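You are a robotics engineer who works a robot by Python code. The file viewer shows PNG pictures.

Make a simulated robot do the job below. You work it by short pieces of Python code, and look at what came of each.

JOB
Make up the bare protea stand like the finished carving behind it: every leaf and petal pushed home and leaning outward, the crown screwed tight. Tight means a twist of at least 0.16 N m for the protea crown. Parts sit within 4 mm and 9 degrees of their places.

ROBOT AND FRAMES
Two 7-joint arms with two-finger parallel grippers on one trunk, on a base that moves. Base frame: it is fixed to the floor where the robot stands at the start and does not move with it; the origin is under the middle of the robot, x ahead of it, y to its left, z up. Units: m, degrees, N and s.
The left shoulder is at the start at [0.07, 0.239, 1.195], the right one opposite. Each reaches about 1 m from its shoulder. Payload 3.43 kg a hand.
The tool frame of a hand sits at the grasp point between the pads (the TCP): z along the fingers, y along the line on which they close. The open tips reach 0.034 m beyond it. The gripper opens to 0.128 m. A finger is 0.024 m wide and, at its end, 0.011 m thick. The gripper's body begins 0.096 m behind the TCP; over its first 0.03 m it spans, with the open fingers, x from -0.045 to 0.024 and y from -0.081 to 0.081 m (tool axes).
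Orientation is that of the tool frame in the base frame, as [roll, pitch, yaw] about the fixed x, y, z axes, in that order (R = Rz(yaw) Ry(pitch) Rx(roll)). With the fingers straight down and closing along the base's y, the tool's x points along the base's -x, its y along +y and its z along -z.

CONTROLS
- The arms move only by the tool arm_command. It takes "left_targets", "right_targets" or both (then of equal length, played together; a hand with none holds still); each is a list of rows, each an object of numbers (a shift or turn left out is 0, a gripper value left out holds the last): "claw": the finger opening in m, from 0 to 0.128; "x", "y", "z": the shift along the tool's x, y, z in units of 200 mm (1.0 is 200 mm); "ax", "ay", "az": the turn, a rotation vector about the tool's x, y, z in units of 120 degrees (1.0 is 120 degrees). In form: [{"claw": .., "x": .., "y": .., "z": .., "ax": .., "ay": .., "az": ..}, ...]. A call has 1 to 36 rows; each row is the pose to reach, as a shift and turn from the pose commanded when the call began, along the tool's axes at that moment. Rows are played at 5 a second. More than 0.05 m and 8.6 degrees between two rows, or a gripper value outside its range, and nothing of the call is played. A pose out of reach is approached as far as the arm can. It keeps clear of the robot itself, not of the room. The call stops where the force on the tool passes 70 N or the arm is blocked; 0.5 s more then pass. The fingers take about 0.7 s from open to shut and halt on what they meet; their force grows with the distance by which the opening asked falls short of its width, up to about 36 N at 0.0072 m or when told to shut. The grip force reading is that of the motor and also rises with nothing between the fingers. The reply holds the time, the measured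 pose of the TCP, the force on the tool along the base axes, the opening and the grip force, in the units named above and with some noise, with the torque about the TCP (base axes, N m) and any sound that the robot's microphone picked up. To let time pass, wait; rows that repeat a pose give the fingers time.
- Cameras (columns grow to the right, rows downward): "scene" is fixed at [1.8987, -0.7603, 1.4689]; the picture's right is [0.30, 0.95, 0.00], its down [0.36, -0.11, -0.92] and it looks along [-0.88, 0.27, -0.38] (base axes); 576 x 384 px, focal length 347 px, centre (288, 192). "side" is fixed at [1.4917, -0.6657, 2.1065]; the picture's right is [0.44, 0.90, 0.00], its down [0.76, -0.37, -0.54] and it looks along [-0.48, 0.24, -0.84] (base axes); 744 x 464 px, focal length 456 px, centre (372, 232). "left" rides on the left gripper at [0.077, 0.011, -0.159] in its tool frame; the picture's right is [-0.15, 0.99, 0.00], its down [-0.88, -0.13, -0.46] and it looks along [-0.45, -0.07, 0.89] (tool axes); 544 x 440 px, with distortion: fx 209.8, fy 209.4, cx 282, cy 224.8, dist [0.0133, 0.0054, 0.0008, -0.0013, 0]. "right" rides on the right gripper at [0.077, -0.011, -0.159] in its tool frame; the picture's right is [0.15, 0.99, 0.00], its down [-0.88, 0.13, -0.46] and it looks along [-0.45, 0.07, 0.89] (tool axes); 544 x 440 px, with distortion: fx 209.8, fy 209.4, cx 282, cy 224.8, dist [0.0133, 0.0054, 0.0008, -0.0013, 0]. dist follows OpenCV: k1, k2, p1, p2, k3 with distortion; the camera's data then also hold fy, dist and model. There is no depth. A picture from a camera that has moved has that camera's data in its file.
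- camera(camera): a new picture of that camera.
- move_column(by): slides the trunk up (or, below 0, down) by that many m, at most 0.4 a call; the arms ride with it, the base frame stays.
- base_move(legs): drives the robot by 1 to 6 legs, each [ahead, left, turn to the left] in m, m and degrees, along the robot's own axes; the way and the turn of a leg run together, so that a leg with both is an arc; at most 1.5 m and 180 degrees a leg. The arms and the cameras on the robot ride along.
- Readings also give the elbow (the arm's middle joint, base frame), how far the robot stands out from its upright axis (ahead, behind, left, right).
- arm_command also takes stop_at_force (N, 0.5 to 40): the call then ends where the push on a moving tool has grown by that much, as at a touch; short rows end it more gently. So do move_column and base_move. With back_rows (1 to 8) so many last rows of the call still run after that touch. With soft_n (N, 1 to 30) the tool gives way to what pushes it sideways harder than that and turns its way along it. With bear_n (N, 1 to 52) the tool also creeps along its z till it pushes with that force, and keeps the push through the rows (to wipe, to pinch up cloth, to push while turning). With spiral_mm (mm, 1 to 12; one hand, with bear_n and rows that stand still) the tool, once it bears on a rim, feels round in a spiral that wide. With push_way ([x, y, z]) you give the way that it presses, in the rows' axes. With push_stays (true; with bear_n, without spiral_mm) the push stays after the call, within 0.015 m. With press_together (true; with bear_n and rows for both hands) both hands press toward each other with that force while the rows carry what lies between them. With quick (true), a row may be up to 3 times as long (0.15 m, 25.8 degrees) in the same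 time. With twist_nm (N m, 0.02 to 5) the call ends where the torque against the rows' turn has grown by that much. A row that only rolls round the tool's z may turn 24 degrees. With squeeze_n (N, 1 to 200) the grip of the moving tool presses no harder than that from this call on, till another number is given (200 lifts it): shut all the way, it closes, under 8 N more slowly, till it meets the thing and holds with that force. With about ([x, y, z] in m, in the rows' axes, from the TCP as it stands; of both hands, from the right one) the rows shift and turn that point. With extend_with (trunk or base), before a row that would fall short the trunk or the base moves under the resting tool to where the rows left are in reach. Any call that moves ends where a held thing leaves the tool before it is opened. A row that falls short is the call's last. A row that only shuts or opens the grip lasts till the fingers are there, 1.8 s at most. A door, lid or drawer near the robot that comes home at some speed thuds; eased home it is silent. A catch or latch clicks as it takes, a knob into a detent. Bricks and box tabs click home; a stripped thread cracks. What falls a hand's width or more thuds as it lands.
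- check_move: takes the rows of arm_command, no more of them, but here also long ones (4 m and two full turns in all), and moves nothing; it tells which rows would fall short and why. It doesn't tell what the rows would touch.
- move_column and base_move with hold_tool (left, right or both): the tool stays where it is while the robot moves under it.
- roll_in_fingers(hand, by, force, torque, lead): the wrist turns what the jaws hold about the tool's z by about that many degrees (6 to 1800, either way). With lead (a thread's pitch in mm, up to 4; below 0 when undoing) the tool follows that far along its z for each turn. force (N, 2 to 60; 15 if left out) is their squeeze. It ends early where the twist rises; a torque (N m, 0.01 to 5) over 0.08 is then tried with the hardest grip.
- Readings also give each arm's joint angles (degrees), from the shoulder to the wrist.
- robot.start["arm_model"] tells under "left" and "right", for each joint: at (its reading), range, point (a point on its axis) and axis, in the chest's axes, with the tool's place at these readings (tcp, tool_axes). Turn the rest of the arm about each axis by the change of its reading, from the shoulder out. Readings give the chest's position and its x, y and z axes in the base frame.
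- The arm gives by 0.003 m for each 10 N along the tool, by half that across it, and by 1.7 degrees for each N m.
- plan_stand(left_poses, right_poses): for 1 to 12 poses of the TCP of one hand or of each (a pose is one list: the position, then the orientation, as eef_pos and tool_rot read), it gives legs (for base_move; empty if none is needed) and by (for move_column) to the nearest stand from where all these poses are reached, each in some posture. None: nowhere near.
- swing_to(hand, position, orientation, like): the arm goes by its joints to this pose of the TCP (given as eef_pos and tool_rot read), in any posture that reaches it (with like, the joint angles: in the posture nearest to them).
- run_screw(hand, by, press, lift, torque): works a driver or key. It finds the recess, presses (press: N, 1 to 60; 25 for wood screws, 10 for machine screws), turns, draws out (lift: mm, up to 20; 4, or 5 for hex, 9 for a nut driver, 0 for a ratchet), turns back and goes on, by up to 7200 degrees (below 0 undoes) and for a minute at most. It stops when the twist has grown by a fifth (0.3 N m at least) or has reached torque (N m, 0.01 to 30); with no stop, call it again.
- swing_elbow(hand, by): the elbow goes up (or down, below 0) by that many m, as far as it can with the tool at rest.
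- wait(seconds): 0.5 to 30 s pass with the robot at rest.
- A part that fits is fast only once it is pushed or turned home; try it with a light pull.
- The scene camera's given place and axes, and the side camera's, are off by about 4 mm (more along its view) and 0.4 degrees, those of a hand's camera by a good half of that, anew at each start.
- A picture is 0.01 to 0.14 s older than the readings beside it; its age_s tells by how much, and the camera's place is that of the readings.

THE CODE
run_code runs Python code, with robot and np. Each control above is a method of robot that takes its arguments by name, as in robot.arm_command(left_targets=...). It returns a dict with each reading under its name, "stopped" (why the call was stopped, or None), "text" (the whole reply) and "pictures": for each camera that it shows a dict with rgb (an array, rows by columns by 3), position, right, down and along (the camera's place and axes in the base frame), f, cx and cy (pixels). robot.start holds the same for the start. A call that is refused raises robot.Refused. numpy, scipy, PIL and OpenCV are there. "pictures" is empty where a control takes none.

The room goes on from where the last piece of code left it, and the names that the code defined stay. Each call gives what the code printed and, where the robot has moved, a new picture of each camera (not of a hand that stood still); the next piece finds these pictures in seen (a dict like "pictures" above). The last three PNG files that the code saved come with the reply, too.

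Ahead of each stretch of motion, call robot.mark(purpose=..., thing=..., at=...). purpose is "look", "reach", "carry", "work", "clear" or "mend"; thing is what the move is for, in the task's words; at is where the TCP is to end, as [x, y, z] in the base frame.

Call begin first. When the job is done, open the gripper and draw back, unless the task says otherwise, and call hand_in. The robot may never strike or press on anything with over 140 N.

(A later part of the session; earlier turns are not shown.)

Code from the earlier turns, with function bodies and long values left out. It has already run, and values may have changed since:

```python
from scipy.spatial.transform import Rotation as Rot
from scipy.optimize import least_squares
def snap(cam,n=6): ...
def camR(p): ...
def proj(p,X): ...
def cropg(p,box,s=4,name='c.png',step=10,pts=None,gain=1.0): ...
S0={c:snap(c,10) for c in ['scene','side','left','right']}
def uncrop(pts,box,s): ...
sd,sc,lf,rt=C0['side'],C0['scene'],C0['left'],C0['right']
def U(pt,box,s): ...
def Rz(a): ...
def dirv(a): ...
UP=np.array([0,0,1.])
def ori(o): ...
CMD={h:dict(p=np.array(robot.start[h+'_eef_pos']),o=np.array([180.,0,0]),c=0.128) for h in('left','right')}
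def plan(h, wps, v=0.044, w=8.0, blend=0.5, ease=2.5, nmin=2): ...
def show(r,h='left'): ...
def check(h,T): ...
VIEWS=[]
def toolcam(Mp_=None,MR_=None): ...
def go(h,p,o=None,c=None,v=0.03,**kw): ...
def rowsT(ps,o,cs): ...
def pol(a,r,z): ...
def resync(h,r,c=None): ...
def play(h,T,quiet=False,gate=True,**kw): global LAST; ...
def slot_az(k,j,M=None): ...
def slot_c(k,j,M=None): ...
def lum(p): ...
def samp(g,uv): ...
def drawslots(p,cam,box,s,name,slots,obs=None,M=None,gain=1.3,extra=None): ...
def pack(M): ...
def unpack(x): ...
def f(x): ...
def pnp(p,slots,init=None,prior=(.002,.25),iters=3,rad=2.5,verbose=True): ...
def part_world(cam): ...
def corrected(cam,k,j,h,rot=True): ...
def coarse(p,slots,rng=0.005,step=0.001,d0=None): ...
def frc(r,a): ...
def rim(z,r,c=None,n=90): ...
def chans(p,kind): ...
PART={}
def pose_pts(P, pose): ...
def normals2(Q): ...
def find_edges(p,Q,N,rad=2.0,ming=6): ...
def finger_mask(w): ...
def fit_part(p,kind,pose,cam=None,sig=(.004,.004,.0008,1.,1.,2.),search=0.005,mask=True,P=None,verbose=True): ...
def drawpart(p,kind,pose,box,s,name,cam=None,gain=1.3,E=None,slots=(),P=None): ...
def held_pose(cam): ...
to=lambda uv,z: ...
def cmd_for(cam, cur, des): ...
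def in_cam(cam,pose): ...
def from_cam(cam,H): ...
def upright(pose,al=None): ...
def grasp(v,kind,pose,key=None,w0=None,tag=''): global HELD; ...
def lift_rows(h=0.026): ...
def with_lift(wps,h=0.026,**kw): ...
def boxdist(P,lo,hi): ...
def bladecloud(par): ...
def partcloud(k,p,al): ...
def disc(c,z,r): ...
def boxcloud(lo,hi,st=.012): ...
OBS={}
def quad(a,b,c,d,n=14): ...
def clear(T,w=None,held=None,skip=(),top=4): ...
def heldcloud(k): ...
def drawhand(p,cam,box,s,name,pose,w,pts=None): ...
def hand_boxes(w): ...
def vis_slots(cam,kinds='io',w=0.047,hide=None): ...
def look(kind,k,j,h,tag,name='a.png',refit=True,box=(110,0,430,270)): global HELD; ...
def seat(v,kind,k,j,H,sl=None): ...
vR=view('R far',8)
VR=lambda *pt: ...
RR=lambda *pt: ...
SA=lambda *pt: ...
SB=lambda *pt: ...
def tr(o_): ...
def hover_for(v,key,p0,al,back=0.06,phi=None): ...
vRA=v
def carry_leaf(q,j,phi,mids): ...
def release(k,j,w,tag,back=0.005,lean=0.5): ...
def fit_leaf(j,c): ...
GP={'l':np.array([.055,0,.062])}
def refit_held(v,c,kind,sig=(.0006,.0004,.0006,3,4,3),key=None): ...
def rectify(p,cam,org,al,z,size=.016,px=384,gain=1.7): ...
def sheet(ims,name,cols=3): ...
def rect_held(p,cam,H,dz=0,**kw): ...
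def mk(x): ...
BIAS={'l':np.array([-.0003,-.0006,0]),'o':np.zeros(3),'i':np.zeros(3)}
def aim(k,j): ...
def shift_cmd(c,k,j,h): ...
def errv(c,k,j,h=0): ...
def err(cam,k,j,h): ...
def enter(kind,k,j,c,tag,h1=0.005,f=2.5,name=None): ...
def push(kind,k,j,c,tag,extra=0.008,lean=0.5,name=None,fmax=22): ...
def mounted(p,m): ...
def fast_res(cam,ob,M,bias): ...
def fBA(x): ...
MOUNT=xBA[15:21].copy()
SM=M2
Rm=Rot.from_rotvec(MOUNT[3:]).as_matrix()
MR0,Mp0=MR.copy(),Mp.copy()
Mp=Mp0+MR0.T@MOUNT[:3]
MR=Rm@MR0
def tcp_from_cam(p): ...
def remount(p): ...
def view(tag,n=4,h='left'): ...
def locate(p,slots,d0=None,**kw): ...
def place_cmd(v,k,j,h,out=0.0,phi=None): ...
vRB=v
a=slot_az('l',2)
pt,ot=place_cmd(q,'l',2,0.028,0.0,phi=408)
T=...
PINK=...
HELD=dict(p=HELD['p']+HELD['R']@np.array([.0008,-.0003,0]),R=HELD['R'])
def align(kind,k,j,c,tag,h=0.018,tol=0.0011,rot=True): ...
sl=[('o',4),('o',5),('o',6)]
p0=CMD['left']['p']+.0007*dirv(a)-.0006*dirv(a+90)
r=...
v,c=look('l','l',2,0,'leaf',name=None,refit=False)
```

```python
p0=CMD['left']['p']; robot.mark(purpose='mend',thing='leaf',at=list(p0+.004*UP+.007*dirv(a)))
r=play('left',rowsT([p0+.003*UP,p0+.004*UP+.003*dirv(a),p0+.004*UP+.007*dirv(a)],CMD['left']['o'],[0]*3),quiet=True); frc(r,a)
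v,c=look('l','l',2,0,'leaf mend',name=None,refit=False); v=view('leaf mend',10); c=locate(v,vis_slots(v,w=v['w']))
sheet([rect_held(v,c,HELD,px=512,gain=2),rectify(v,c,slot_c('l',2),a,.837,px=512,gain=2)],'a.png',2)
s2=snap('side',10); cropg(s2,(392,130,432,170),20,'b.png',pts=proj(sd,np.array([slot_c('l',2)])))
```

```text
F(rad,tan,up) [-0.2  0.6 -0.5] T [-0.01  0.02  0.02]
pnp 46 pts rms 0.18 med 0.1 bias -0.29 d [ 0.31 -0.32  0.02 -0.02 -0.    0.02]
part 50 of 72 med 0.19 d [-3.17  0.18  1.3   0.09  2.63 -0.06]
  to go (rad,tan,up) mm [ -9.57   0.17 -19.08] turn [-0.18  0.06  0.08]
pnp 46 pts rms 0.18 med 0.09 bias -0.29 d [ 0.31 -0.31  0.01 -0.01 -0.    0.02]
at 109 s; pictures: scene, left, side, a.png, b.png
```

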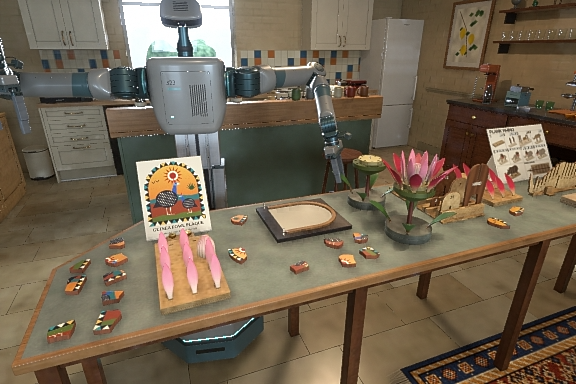

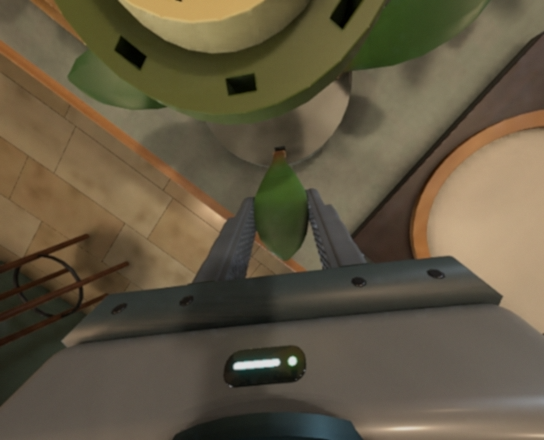

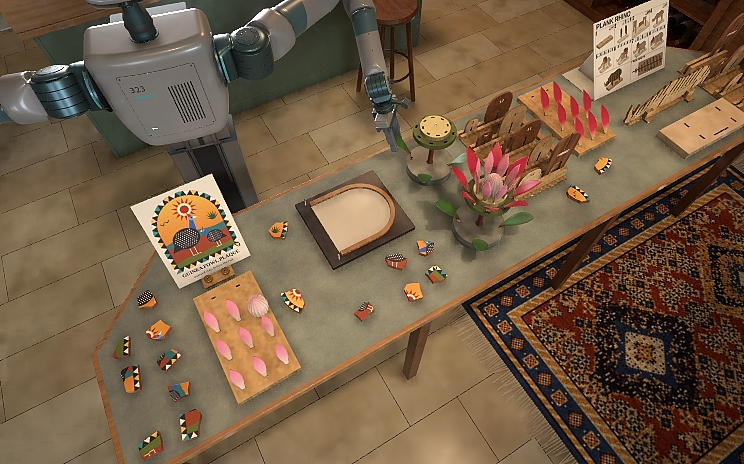

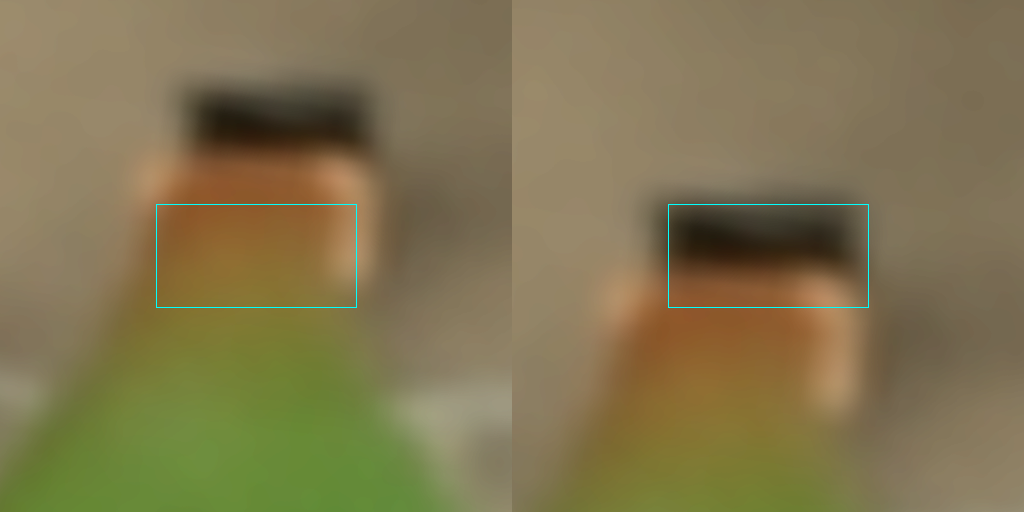

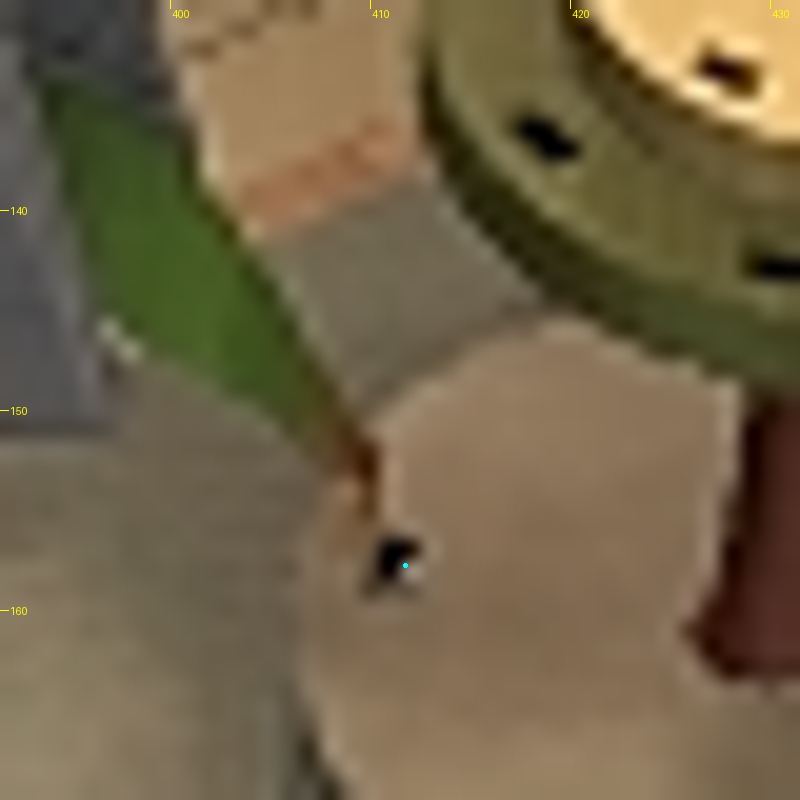

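```python
def refit_with_root(v,cam,kind,Sworld,Sp,sig=(.0005,.0003,.0005,1.0,5,1.5)):
    Sobs=proj(cam,Sworld)[0]; g=GP[kind]; p,R=from_cam(cam,HELD); Pn=PART[kind][3:-2]; ps=v['pfit'][0]
    Q=proj(cam,pose_pts(Pn,ps)); N=normals2(Q); d=find_edges(v,Q,N,2.0); ok=~np.isnan(d)&(samp(finger_mask(v['w']).astype(float),Q)<.3); E=Q[ok]+d[ok,None]*N[ok]
    def mk(x):
        Rn=R@Rot.from_rotvec(np.radians(x[3:6])).as_matrix(); return p+R@(g+x[:3])-Rn@g,Rn
    o=least_squares(lambda x:np.r_[((proj(cam,pose_pts(Pn[ok],mk(x)))-E)*N[ok]).sum(1)/.5,(proj(cam,pose_pts(Sp[None],mk(x)))[0]-Sobs)/.1,x/np.array(sig)],np.zeros(6),loss='soft_l1',x_scale=[1e-3]*3+[1]*3)
    print('refit',(o.x*[1e3,1e3,1e3,1,1,1]).round(2)); return mk(o.x)
p_,R_h=from_cam(c,HELD); al_=np.degrees(np.arctan2(R_h[1,0],R_h[0,0])); Sw=p_-.0066*dirv(al_)-.00065*dirv(al_+90)
ANC=np.array([-.00095,0,0]); PART['l']=PART['l']-ANC; GP['l']=GP['l']-ANC; HELD=dict(p=HELD['p']+HELD['R']@(ANC-[.0008,-.0003,0]),R=HELD['R'])
fit_part(v,'l',from_cam(c,HELD),cam=c,search=0,sig=(.003,.001,.002,.5,2,1))
ps=refit_with_root(v,c,'l',Sw,np.array([-.00355,0,0])); HELD=in_cam(c,ps)
BIAS['l']=np.array([-.0003,-.0008,0]); err(c,'l',2,.018)
v,c=align('l','l',2,c,'leaf',h=.018,tol=.0006)
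sheet([rect_held(v,c,HELD,gain=2),rectify(v,c,slot_c('l',2),a,.837,gain=2)],'a.png',2)
```

```text
part 51 of 72 med 0.19 d [-2.53  0.02  1.74  0.15  2.95 -0.18]
refit [-0.12 -0.09  0.   -0.3   0.97  0.29]
  to go (rad,tan,up) mm [-7.56  0.17 -2.03] turn [ 0.12 -0.91 -0.21]
pnp 82 pts rms 0.2 med 0.11 bias -0.2 d [-0.68 -0.37 -0.34 -0.01 -0.03  0.02]
part 51 of 72 med 0.34 d [-0.37  0.13 -0.55  0.31  0.07  0.39]
  to go (rad,tan,up) mm [ 1.64  0.01 -0.27] turn [ 0.16 -0.04 -0.12]
pnp 68 pts rms 0.21 med 0.1 bias -0.21 d [-0.48 -0.92  0.32  0.03  0.    0.05]
part 49 of 72 med 0.33 d [-0.4   0.22 -0.49  0.29  0.15  0.26]
  to go (rad,tan,up) mm [-0.55  1.15  0.73] turn [ 0.15  0.05 -0.14]
pnp 68 pts rms 0.23 med 0.12 bias -0.2 d [-1.39 -0.09  0.17  0.05  0.01  0.02]
part 46 of 72 med 0.3 d [-0.35  0.19 -0.58  0.32  0.15  0.29]
  to go (rad,tan,up) mm [ 0.05 -0.17  2.57] turn [ 0.18  0.07 -0.18]
at 111 s; pictures: scene, left, side, a.png
```

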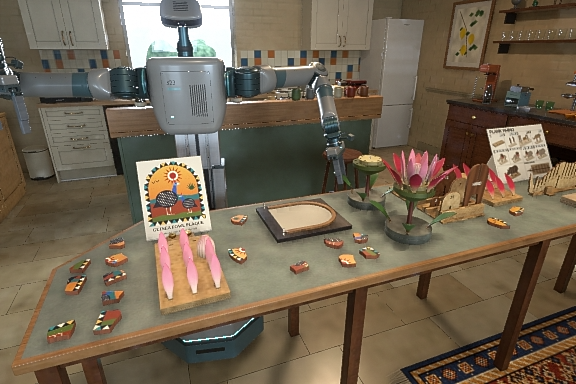

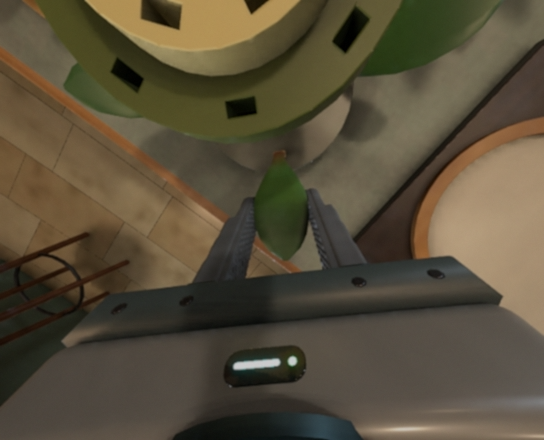

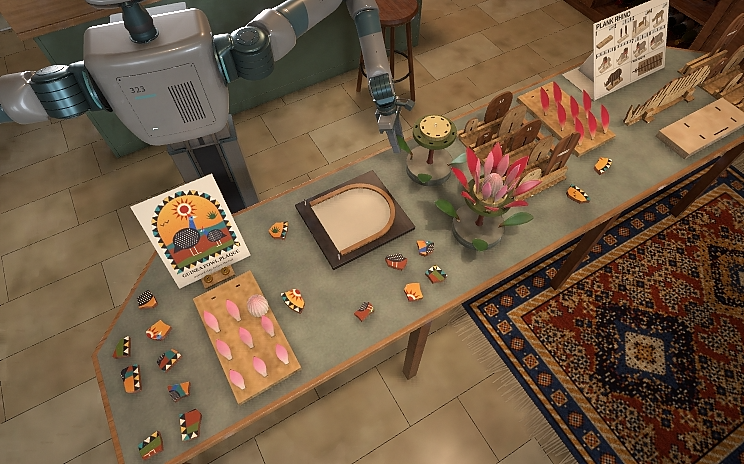

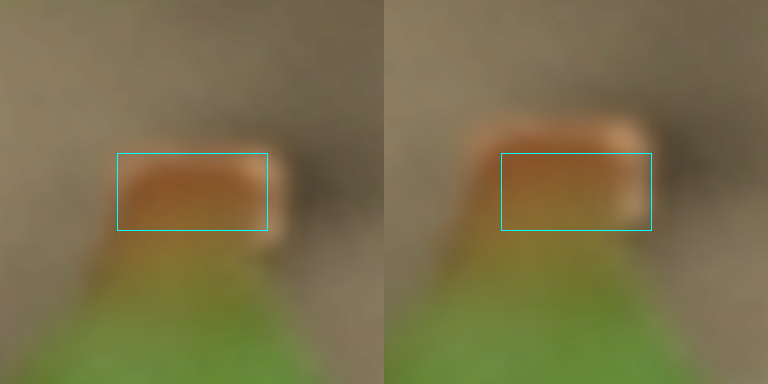

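```python
robot.mark(purpose='work',thing='leaf',at=list(CMD['left']['p']-0.016*UP))
p0=CMD['left']['p']
r=play('left',rowsT([p0-d*UP for d in(.002,.004,.006,.008,.010)],CMD['left']['o'],[0]*5),stop_at_force=3,quiet=True); print(r['stopped']); frc(r,a)
v,c=look('l','l',2,0,'leaf',name=None,refit=False); sheet([rect_held(v,c,HELD,gain=2),rectify(v,c,slot_c('l',2),a,.837,gain=2)],'a.png',2)
```

```text
stopped in row 3 (left hand): the force on the tool changed by as much as was asked; the commanded pose now lies on the row's line, as far along as the tool got
F(rad,tan,up) [2.1 0.1 0.1] T [-0.01 -0.12 -0.02]
pnp 66 pts rms 0.21 med 0.11 bias -0.21 d [-1.1  -1.04  1.    0.   -0.02  0.02]
part 51 of 72 med 0.31 d [-1.34  0.19 -0.06  0.36  1.15  0.28]
  to go (rad,tan,up) mm [ -0.45  -0.22 -14.19] turn [ 0.22  0.27 -0.18]
at 112 s; pictures: scene, side, a.png
```

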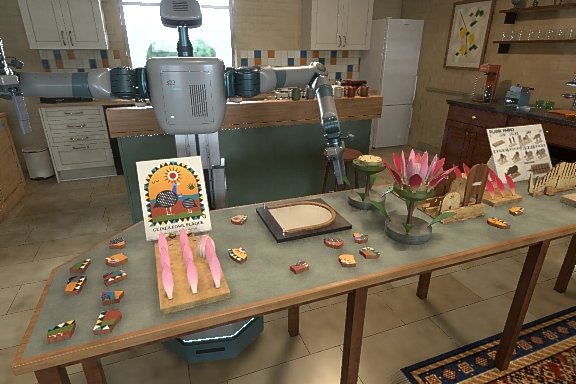

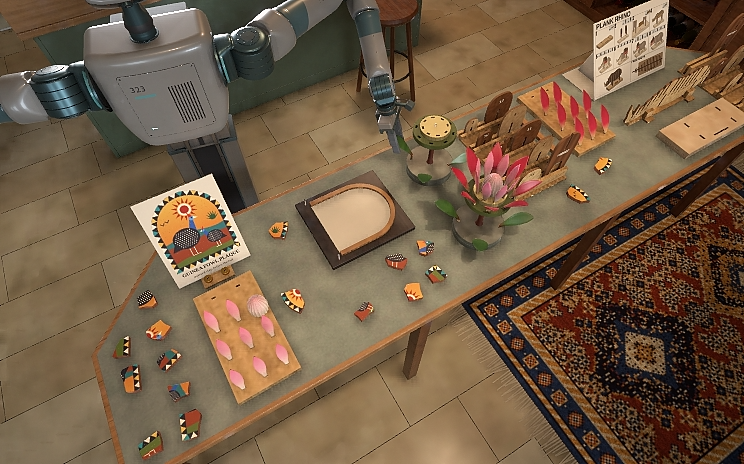

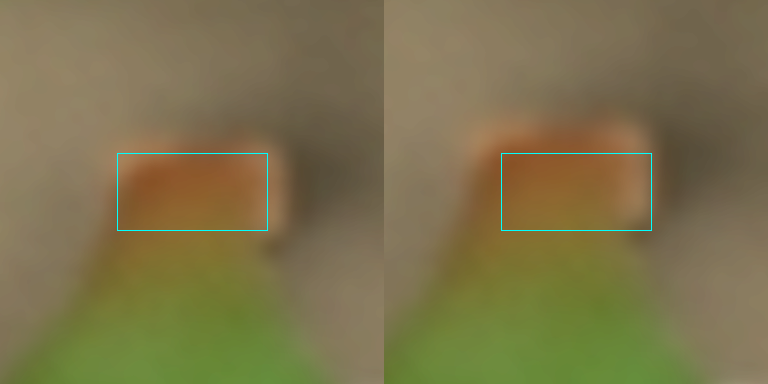

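```python
p0=CMD['left']['p']
r=play('left',rowsT([p0+d*dirv(a) for d in(.001,.002,.002,.002)],CMD['left']['o'],[0]*4),quiet=True); frc(r,a)
v,c=look('l','l',2,0,'leaf',name=None,refit=False); i1=rectify(v,c,slot_c('l',2),a,.837,gain=2)
p0=CMD['left']['p']
r=play('left',rowsT([p0-d*UP for d in(.002,.004,.006,.008)],CMD['left']['o'],[0]*4),stop_at_force=3,quiet=True); print(r['stopped']); frc(r,a)
v,c=look('l','l',2,0,'leaf',name=None,refit=False); sheet([i1,rectify(v,c,slot_c('l',2),a,.837,gain=2)],'a.png',2)
```

```text
F(rad,tan,up) [-0.4 -0.   0.2] T [0.02 0.01 0.01]
pnp 63 pts rms 0.18 med 0.12 bias -0.21 d [-0.46  0.07  0.27  0.04  0.01 -0.02]
part 50 of 72 med 0.32 d [-1.16  0.28 -0.09  0.44  0.93  0.28]
  to go (rad,tan,up) mm [ -1.25  -0.35 -15.26] turn [ 0.18  0.02 -0.19]
None
F(rad,tan,up) [ 0.5 -0.9  0.7] T [-0.02 -0.03  0.  ]
pnp 49 pts rms 0.15 med 0.07 bias -0.26 d [-1.08 -0.15  0.62 -0.01  0.01 -0.02]
part 48 of 72 med 0.25 d [-1.4   0.14 -0.06  0.35  1.23  0.33]
  to go (rad,tan,up) mm [-1.01  0.31 -7.04] turn [ 0.25  0.01 -0.24]
at 114 s; pictures: scene, left, side, a.png
```

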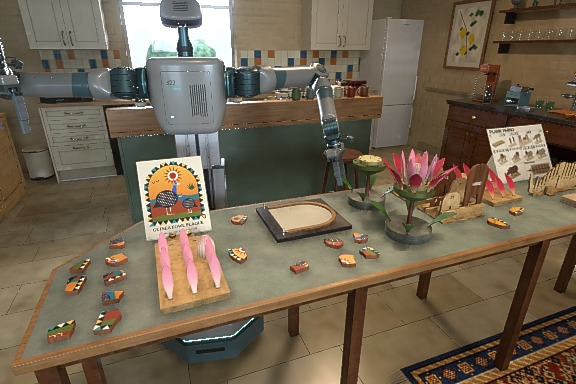

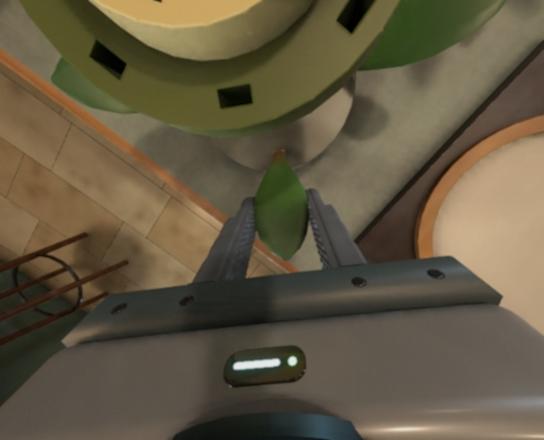

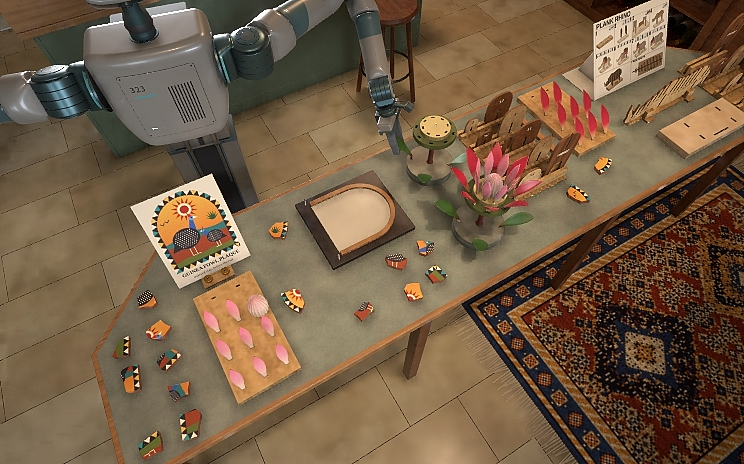

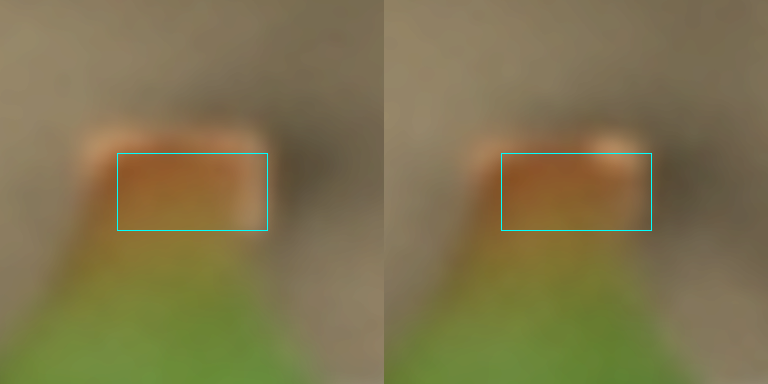

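```python
r,v,c=push('l','l',2,c,'leaf',extra=0.009); seat(v,'l','l',2,None,sl)
if r['left_force'][2]>8 and errv(c,'l',2)[2]>0:
    r=release('l',2,0.062,'leaf',back=.007); v=view('leaf free'); seat(v,'l','l',2,None,sl); show(r); c=v['fit']
sheet([rectify(v,c,slot_c('l',2),a,.837)],'a.png',1)
# crown: profile from the views at the tray
cropg(vRB,(90,0,240,130),7,'b.png',gain=1.2)
cropg(S0['scene'],(190,228,222,262),24,'c.png',step=5)
```

```text
push:  w 0.0471 F(rad,tan,up) [ 9.9 -1.8 16.8] T [-0.18  0.03  0.02]
pnp 40 pts rms 0.13 med 0.06 bias -0.31 d [-0.73 -0.08 -0.59 -0.02 -0.    0.07]
part 49 of 72 med 0.27 d [-1.05 -0.03  0.05  0.07  0.71  0.28]
  to go (rad,tan,up) mm [-0.59  0.59  2.12] turn [ 0.67 -0.17 -0.28]
leaf seat [-0.75 -0.93 -1.63] [0.24 1.08 1.08] widest [55.4 -0.1 59.3] 0.24
leaf free seat [-0.54 -0.81 -1.04] [ 0.57 -0.02  0.74] widest [54.4 -0.7 61. ] 0.21
t 116.6 stop: None | p [0.5115, -0.0806, 0.9033] o [408.89 -14.51  -3.03] F [0.2, 0.4, 0.7] T [-0.02, 0.02, 0.0] w 0.0622 g 0.1 
   q [85.8, 127.7, -128.0, 125.8, -132.9, 53.0, 72.2] elbow [0.2103, -0.105, 1.3352]
    ["left joints allow a turn about the tool's z of: [300.0, -120.0]"]
at 117 s; pictures: scene, left, side, a.png, b.png, c.png
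```

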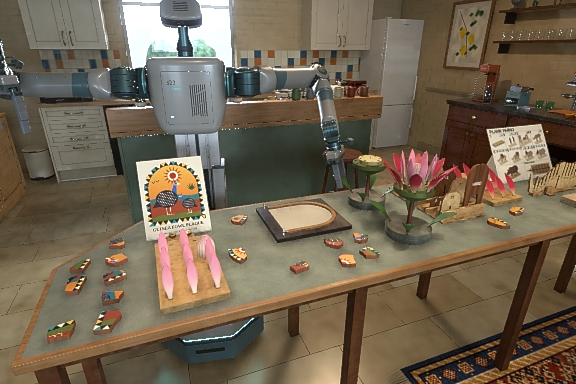

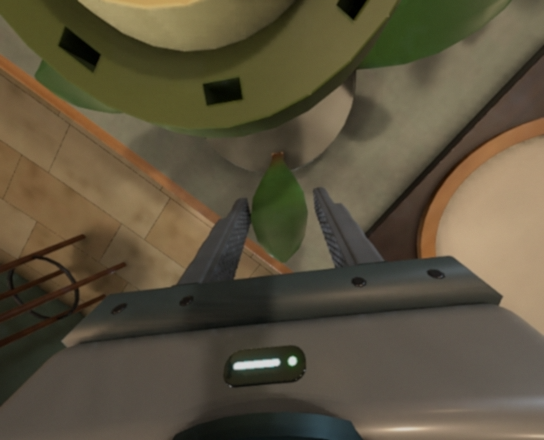

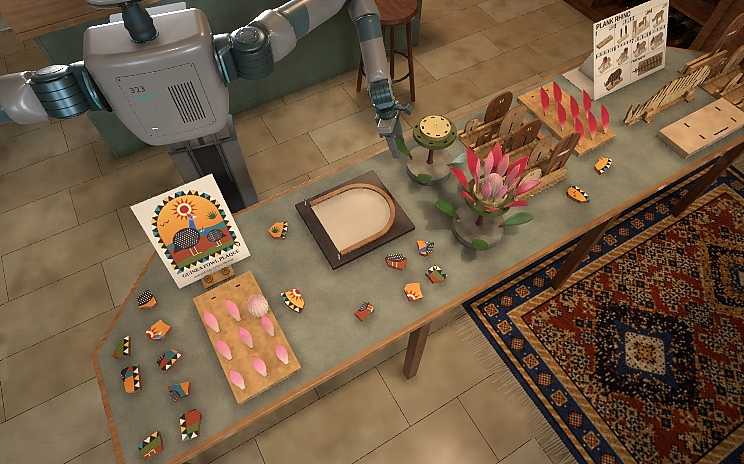

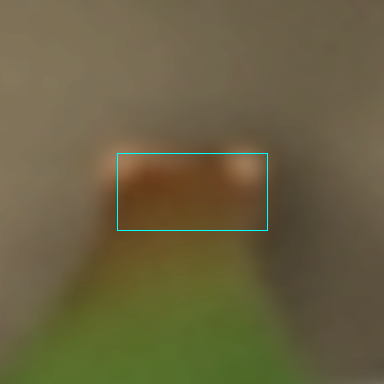

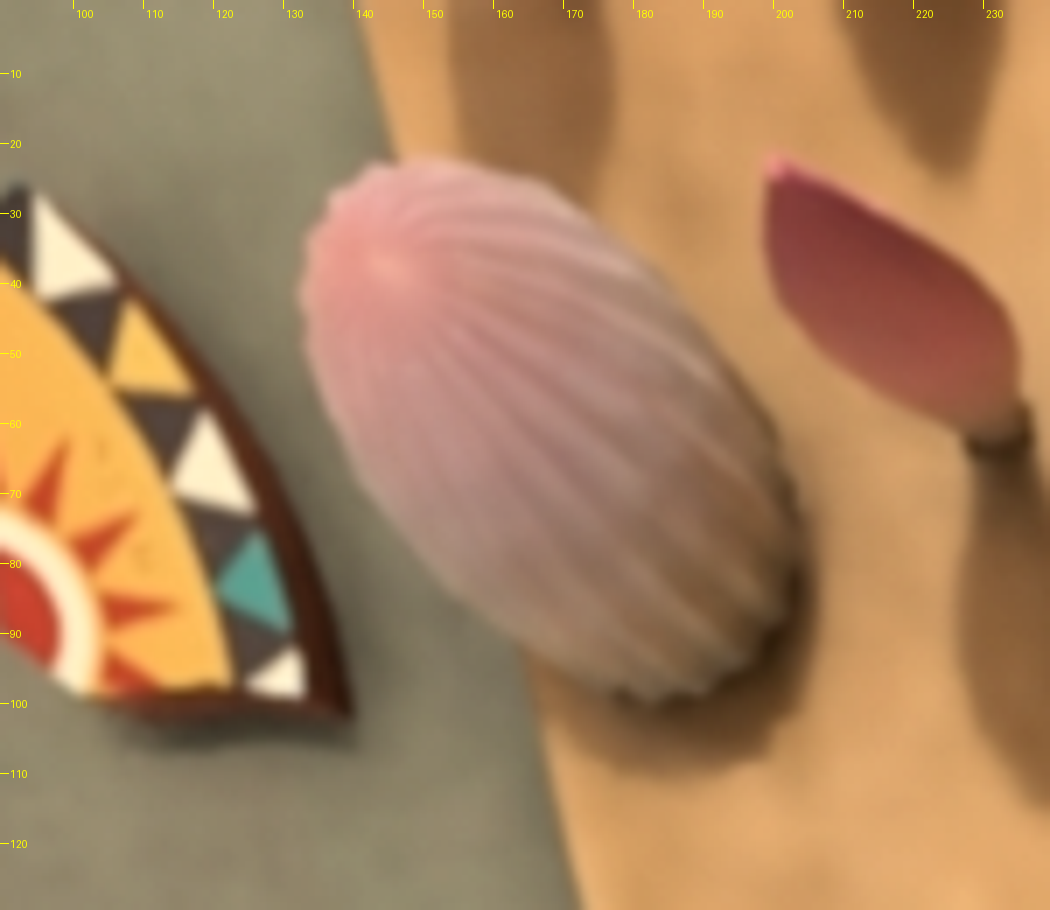

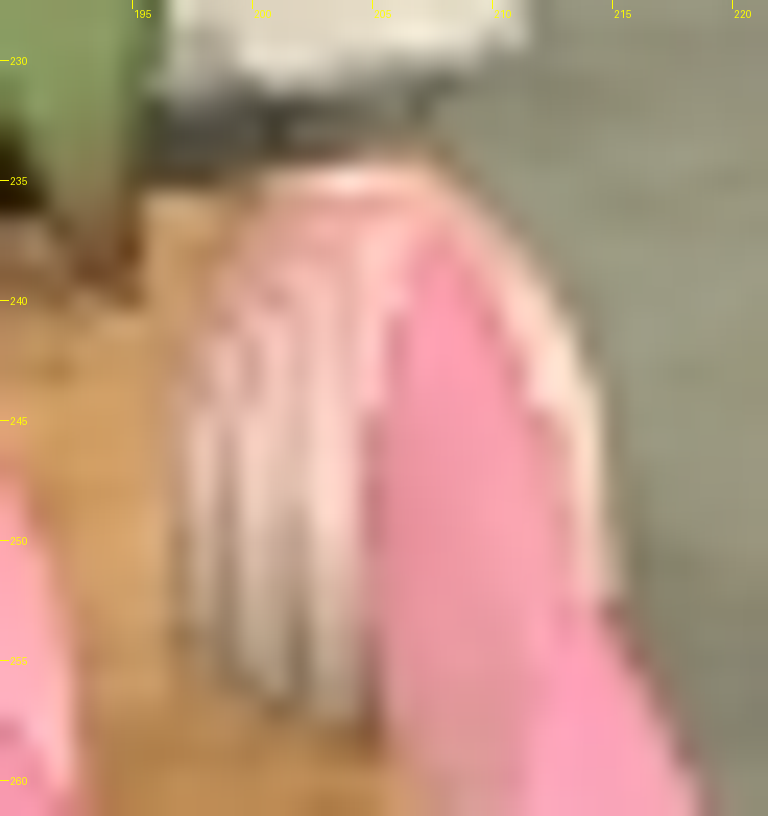

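```python
from scipy.interpolate import PchipInterpolator
from scipy.spatial import ConvexHull
vRAm=remount(vRA); vRm=remount(vR)
print('apex',tr([(vRB,U((388,266),(90,0),7)),(vRAm,U((407,103),(130,0),4)),(vRm,U((203,592),(200,10),4.5))]))
sil={'B':(vRB,uncrop([(420,157),(500,168),(570,205),(640,265),(710,345),(770,430),(797,500),(790,590),(755,655),(700,690),(640,700),(570,680),(500,630),(430,560),(365,475),(320,380),(300,300),(310,235),(345,180)],(90,0),7)),
 'A':(vRAm,uncrop([(415,45),(470,65),(510,110),(540,180),(555,250),(545,310),(510,352),(465,368),(420,355),(385,320),(355,265),(335,195),(335,130),(360,70)],(130,0),4)),
 'sc':(sc,uncrop([(350,163),(430,168),(510,230),(575,320),(605,420),(620,530),(170,620),(172,450),(190,340),(230,240),(280,180),(230,690),(330,722)],(190,228),24)),
 'sd':(sd,uncrop([(535,378),(590,400),(618,445),(615,495),(585,530),(540,540),(495,520),(473,470),(480,415)],(180,240),7))}
ZF=np.array([0,.2,.45,.7,.88,.97,1.0])
def crown_prof(x):
    H=x[0]; f=PchipInterpolator(ZF*H,np.r_[x[1:7],0]); z=H*np.r_[np.linspace(0,.9,19),.93,.95,.97,.985,.995]; return z,f(z)
def crown_pts(x):
    z,r=crown_prof(x); t=np.radians(np.arange(0,360,7.5)); return np.array([[ri*np.cos(ti),ri*np.sin(ti),zi] for zi,ri in zip(z,r) for ti in t])
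def hull_sd(Q,pts):
    eq=ConvexHull(Q).equations; return (np.array(pts)@eq[:,:2].T+eq[:,2]).max(1)
def f(x):
    P=crown_pts(x[2:9])+[x[0],x[1],.8205]; r=[]
    for n,(k,(p,pts)) in enumerate(sil.items()): r+=list(hull_sd(proj(p,P)+x[9+2*n:11+2*n],pts))
    return np.r_[r,x[9:13]/.8,x[13:]/2.0,np.diff(x[3:7],2)*100]
o=least_squares(f,np.r_[.861,-.732,.08,.027,.031,.031,.025,.016,.008,np.zeros(8)],x_scale=np.r_[[1e-3]*9,np.ones(8)]); print(o.x,np.abs(o.fun).mean())
CRP=o.x[2:9]; CR0=np.r_[o.x[:2],.8205]; z,r_=crown_prof(CRP); print(np.c_[z,r_][::2].T)
cropg(vRB,(110,5,230,115),7,'a.png',pts=proj(vRB,crown_pts(CRP)[::7]+CR0))
```

```text
apex (array([ 0.8534, -0.7365,  0.9009]), 2.0)
[ 0.8581 -0.7324  0.0699  0.0246  0.0298  0.0286  0.0257  0.0193  0.0133  0.1378 -0.4918 -0.3878  0.5997 -0.2289 -2.1712 -0.1477 -1.0126] 0.3143360636313301
[[0.     0.007  0.014  0.021  0.028  0.035  0.0419 0.0489 0.0559 0.0629 0.0664 0.0689]
 [0.0246 0.0282 0.0298 0.0296 0.029  0.0282 0.0272 0.0257 0.0228 0.0185 0.0155 0.0082]]
at 117 s; pictures: a.png
```

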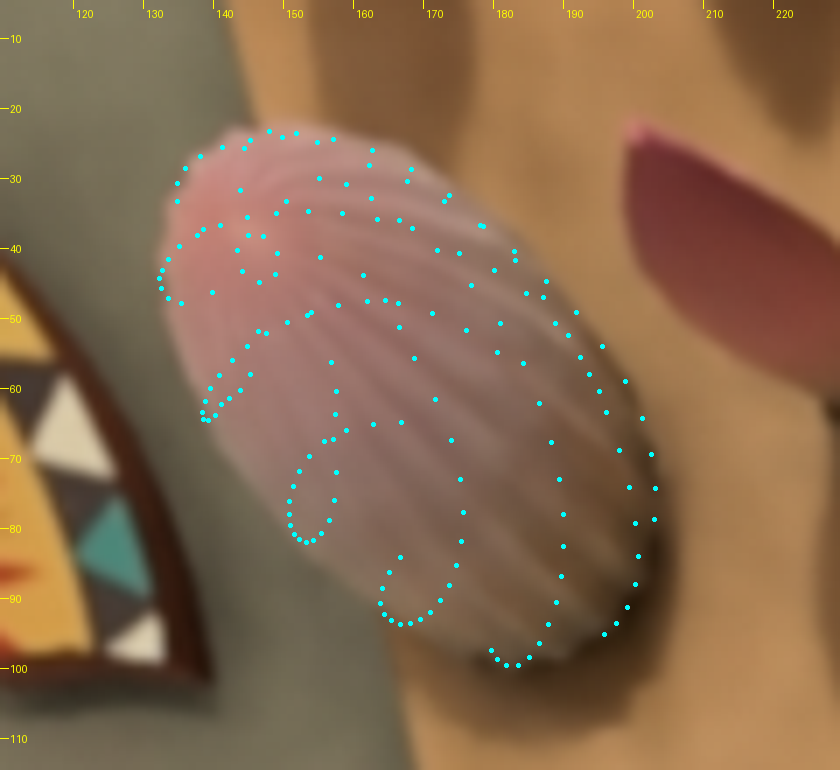

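```python
TC=toolcam(Mp,MR)
print(proj(TC,np.array([[.012,-.03,.034],[.012,.03,.034],[-.012,-.03,.034]])),'seen (247.3,197.6) (311.9,188.9) (252.3,217.8)')
OBS['crown']=crown_pts(CRP)[::5]+CR0
p0=CMD['left']['p']; zt=ori(CMD['left']['o'])[:,2]; gC=CR0+[0,0,.043]
robot.mark(purpose='reach',thing='protea crown',at=list(gC))
T=plan('left',[(p0-.068*zt,None,.062),([0.62,-0.17,0.99],[409,-8,0],None),([0.79,-0.36,1.0],[409,0,0],.076),(gC+[0,.03,.14],[409,0,0],None),(gC+.075*UP,None,None)])
print(len(T)); clear(T,top=6); assert clear(T,skip=('l2',))>0.012
r=play('left',T); v=view('crown hover')
def fit_crown(v,cam,p0,sig=(.004,.004,.001),name=None,mask=True,R=np.eye(3),search=.004):
    P=crown_pts(CRP)@R.T; fm=finger_mask(v['w']).astype(float); x=np.zeros(3)
    Q=proj(cam,P+p0); hv=ConvexHull(Q).vertices; Ph=P[hv]; Ph=np.concatenate([[Ph[i]*(1-s)+Ph[(i+1)%len(Ph)]*s for s in np.arange(0,1,3/max(3,np.linalg.norm(Q[hv[i]]-Q[hv[(i+1)%len(hv)]])))] for i in range(len(Ph))])
    if search:
        g=chans(v,'i'); best=-99
        for dx in np.arange(-search,search+1e-9,.001):
            for dy in np.arange(-search,search+1e-9,.001):
                Q=proj(cam,Ph+p0+[dx,dy,0]); N=normals2(Q); s=np.sum(np.clip(samp(g,Q-2*N)-samp(g,Q+2*N),-.08,.08)*(samp(fm,Q)<.3))
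                if s>best: best=s; x=np.array([dx,dy,0])
    for it in range(3):
        Q=proj(cam,Ph+p0+x); N=normals2(Q); d=find_edges(v,Q,N,2.5); ok=~np.isnan(d)&(samp(fm,Q)<.3); E=Q[ok]+d[ok,None]*N[ok]
        o=least_squares(lambda x:np.r_[(((proj(cam,Ph[ok]+p0+x[:3])-E)*N[ok]).sum(1)+x[3])/.6,x[:3]/np.array(sig),x[3]/1.],np.r_[x,0],loss='soft_l1',x_scale=[1e-3]*3+[1]); x=o.x[:3]
    print('crown',ok.sum(),'med',np.median(np.abs(o.fun[:ok.sum()]*.6)).round(2),'d',(x*1e3).round(2),'grow',o.x[3].round(2),p0+x)
    if name: drawslots(v,cam,(190,100,380,290),4.5,name,[],[(0,0,0,e) for e in E],extra=[proj(cam,Ph+p0+x)])
    return p0+x
pc=fit_crown(v,v,CR0,name='a.png'); vCH=v
```

```text
[[249.7664 199.0064]
 [311.6621 190.3442]
 [254.7924 221.1139]] seen (247.3,197.6) (311.9,188.9) (252.3,217.8)
23
clearance mm [('l2/finger', 4), ('crown/finger', 28), ('pink(1, 2)/finger', 32), ('pink(0, 1)/finger', 35), ('pink(1, 1)/finger', 44), ('stand/finger', 45)]
clearance mm [('crown/finger', 28), ('pink(1, 2)/finger', 32), ('pink(0, 1)/finger', 35), ('pink(1, 1)/finger', 44)]
t 121.7 stop: None | p [0.854, -0.735, 0.9435] o [408.7   0.2  -0.1] F [-0.3, 0.1, 0.5] T [0.0, -0.02, 0.01] w 0.0754 g 0.1 
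   q [80.2, 22.9, -101.3, 102.6, -102.2, 77.1, 138.4] elbow [0.8173, -0.4069, 1.2615]
    ["left joints allow a turn about the tool's z of: [310.0, -30.0]"]
crown 96 med 0.33 d [-0.52  1.48 -0.11] grow -0.08 [ 0.8576 -0.7309  0.8204]
at 122 s; pictures: scene, left, side, a.png
```

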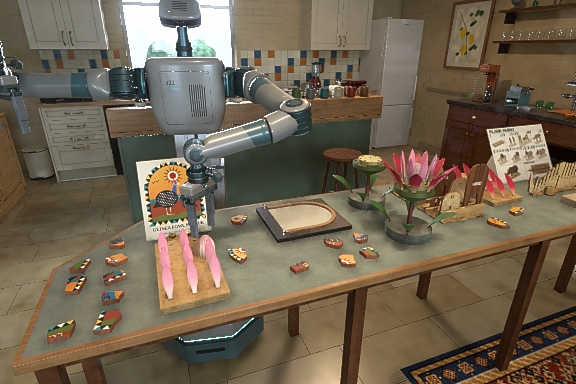

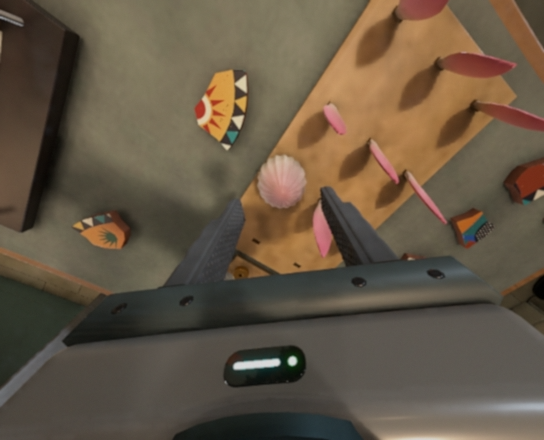

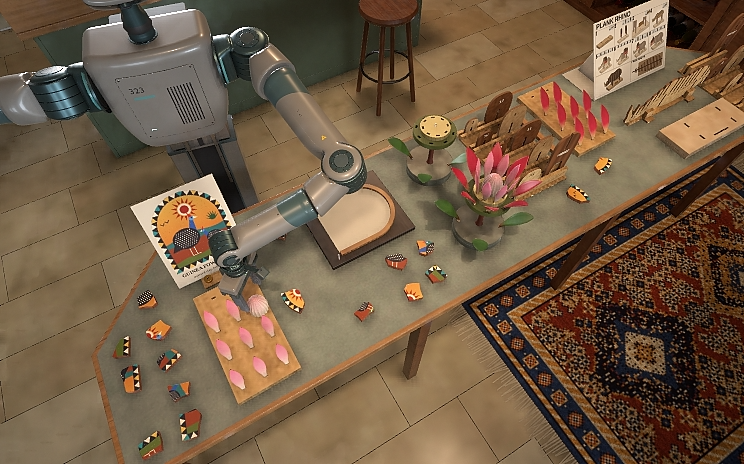

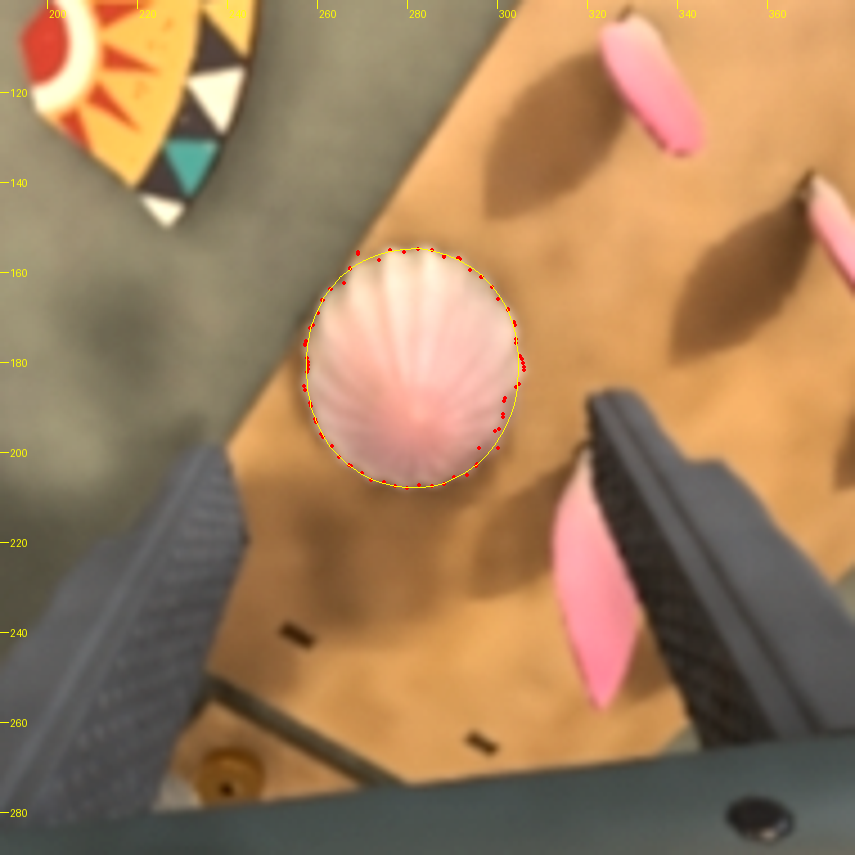

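```python
ps_=[];rs_=[]
for q_ in VIEWS:
    raw=q_['rd']['pictures']['left']; p_,R_t=q_['tcp']; ps_.append(R_t.T@(raw['position']-p_)); rs_.append(camR(raw)@R_t)
ps_=np.array(ps_); mp=ps_.mean(0); mr=Rot.from_matrix(np.array(rs_)).mean().as_matrix(); print(len(ps_),mp*1e3,ps_.std(0)*1e3,np.degrees(Rot.from_matrix(mr@MR0.T).as_rotvec()))
Mp=mp+mr.T@MOUNT[:3]; MR=Rm@mr; TC=toolcam(Mp,MR); print(Mp)
w=vCH['w']/2
ex=[proj(TC,np.array([[.012,s*w,-.06],[.012,s*w,.034],[-.012,s*w,.034],[-.012,s*w,-.06]])) for s in(-1,1)]+[proj(TC,np.array([[.012,s*w,.034],[.012,s*(w+.011),.034],[.012,s*(w+.011),.004]])) for s in(-1,1)]
drawslots(vCH,vCH,(190,170,380,290),6,'a.png',[],extra=ex,gain=1.6)
```

```text
57 [  76.334    11.6469 -159.7591] [0.9522 0.7152 0.8036] [ 0.1038 -0.0151  0.0818]
[ 0.0744  0.0114 -0.1597]
at 122 s; pictures: a.png
```

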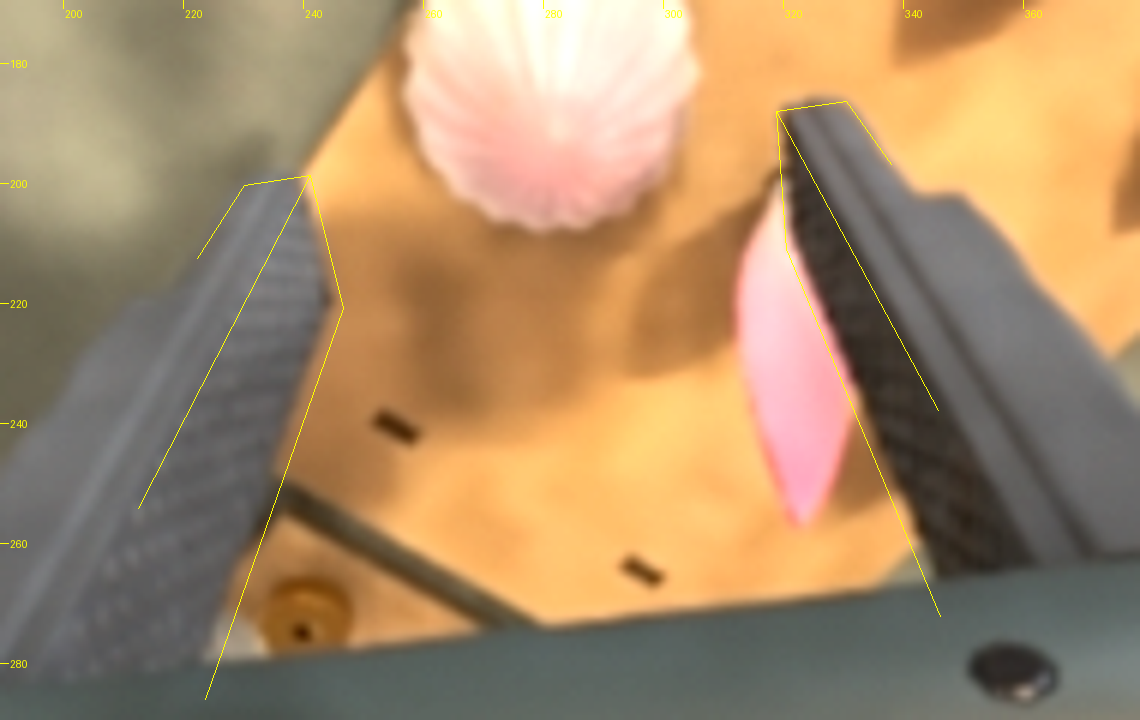

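```python
def tcp_err(cam,target): return target-tcp_from_cam(cam)[0]
pt=CMD['left']['p']+tcp_err(vCH,pc+[0,0,.043]); print(pt)
r=go('left',pt,[409,0,0],None,v=0.025); v=view('crown pre'); pc2=fit_crown(v,v,pc,sig=(.002,.002,.0008),name='a.png',search=.002)
e=tcp_err(v,pc2+[0,0,.043]); print('err tool axes',ori([409,0,0]).T@e*1e3)
```

```text
[ 0.8626 -0.7279  0.859 ]
t 124.0 stop: None | p [0.8565, -0.7303, 0.8642] o [408.7   0.2  -0. ] F [-0.5, 0.2, -0.2] T [0.03, 0.03, -0.01] w 0.0754 g 0.1 
   q [74.4, 21.7, -104.8, 96.3, -107.5, 71.4, 136.0] elbow [0.8082, -0.4134, 1.2153]
    ["left joints allow a turn about the tool's z of: [310.0, -40.0]"]
crown 115 med 0.55 d [-0.24 -0.97 -0.13] grow -0.3 [ 0.8574 -0.7319  0.8203]
err tool axes [ 0.4732  0.896  -0.7007]
at 124 s; pictures: scene, left, side, a.png
```

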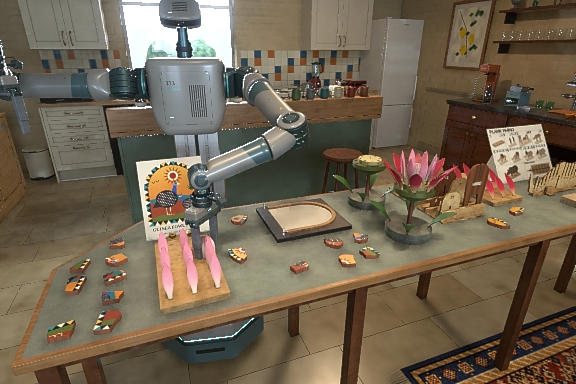

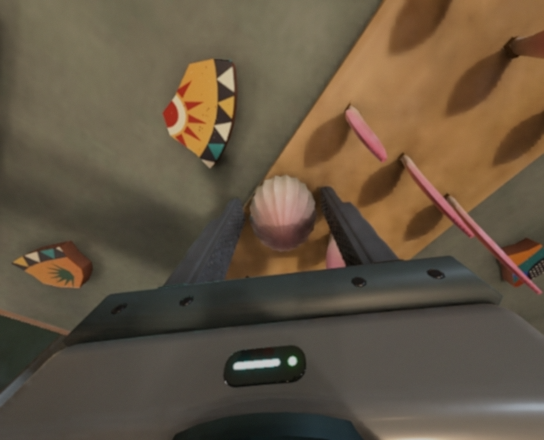

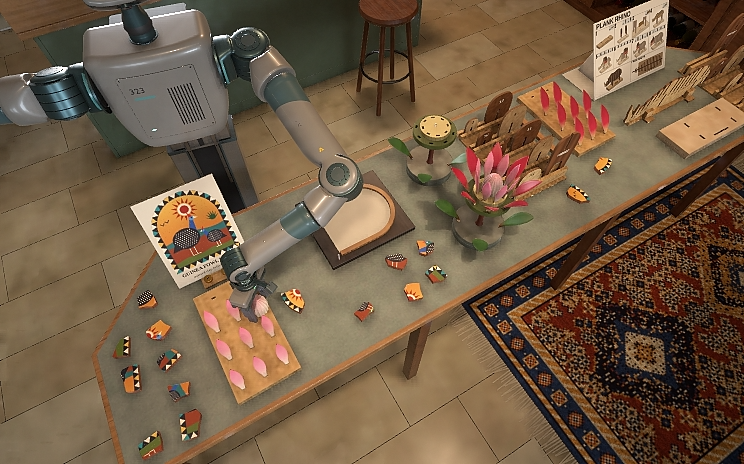

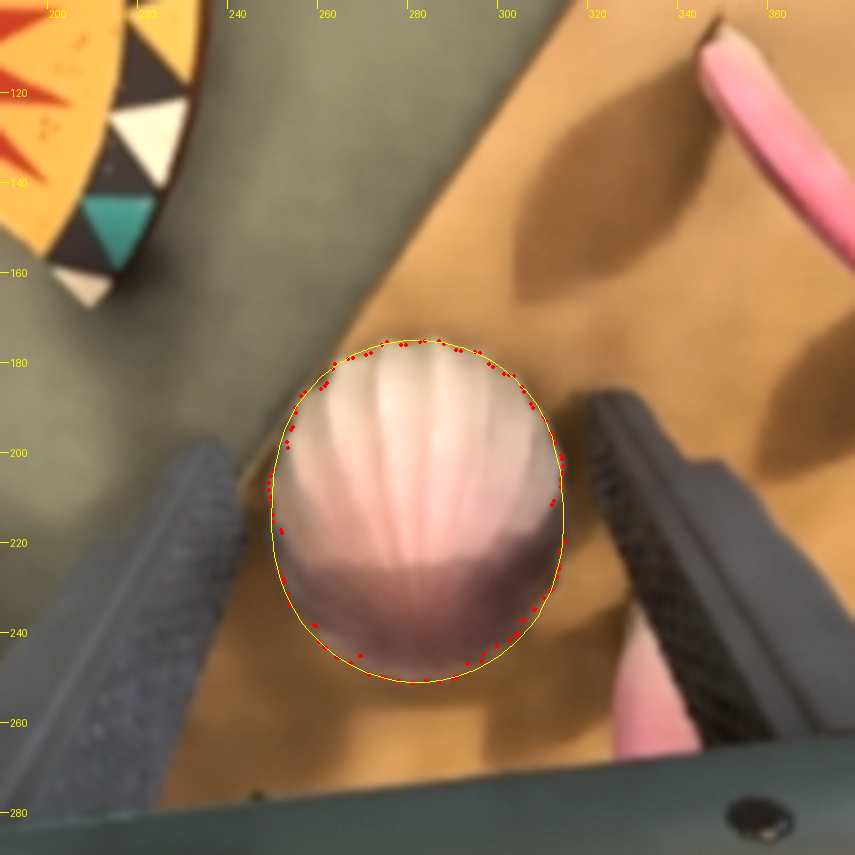

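```python
pt=CMD['left']['p']+np.r_[e[:2],0]*.8
r=play('left',rowsT([pt]*2,[409,0,0],[0,0])); q=view('crown shut'); pc3=fit_crown(q,q,pc2,sig=(.002,.002,.0005),search=0)
t_,R_t=tcp_from_cam(q); print('crown in tool',R_t.T@(pc3-t_)*1e3)
HELD=in_cam(q,(pc3,np.eye(3))); resync('left',r); CMD['left']['o']=np.array([408.8,0.1,0])
STUD=np.r_[SM['c'],SM['i'][1]]; pt=STUD+[0,0,.043+.022]
robot.mark(purpose='carry',thing='protea crown',at=list(STUD+[0,0,.05]))
T=with_lift([(gC+[0,.03,.17],[409,0,0],0),([0.80,-0.38,1.10],[440,0,0],0),([0.64,-0.08,1.135],[505,0,0],0),(pt+.035*UP,[515,0,0],0),(pt,None,0)])
hc=R_t.T@(pc3-t_)+crown_pts(CRP)[::9]*[1,-1,-1]
print(len(T),check('left',T)); clear(T,w=.06,held=hc,skip=('crown',),top=6)
```

```text
t 125.0 stop: None | p [0.858, -0.731, 0.8637] o [408.7   0.2  -0. ] F [0.2, -0.1, 3.2] T [-0.06, -0.03, 0.03] w 0.057 g 36.5 
   q [74.3, 21.6, -104.7, 95.9, -107.4, 71.4, 135.6] elbow [0.8077, -0.4115, 1.2129]
    ["left joints allow a turn about the tool's z of: [310.0, -40.0]"]
crown 79 med 0.7 d [ 1.06  2.45 -0.12] grow -0.84 [ 0.8584 -0.7295  0.8201]
crown in tool [ 0.8182 -0.3274 40.8802]
29 every row is in reach
clearance mm [('stand/part', 26), ('pink(0, 1)/part', 26), ('pink(0, 1)/finger', 28), ('stand/finger', 31), ('pink(1, 2)/finger', 35), ('pink(0, 1)/body', 36)]
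at 125 s; pictures: scene, left, side
```

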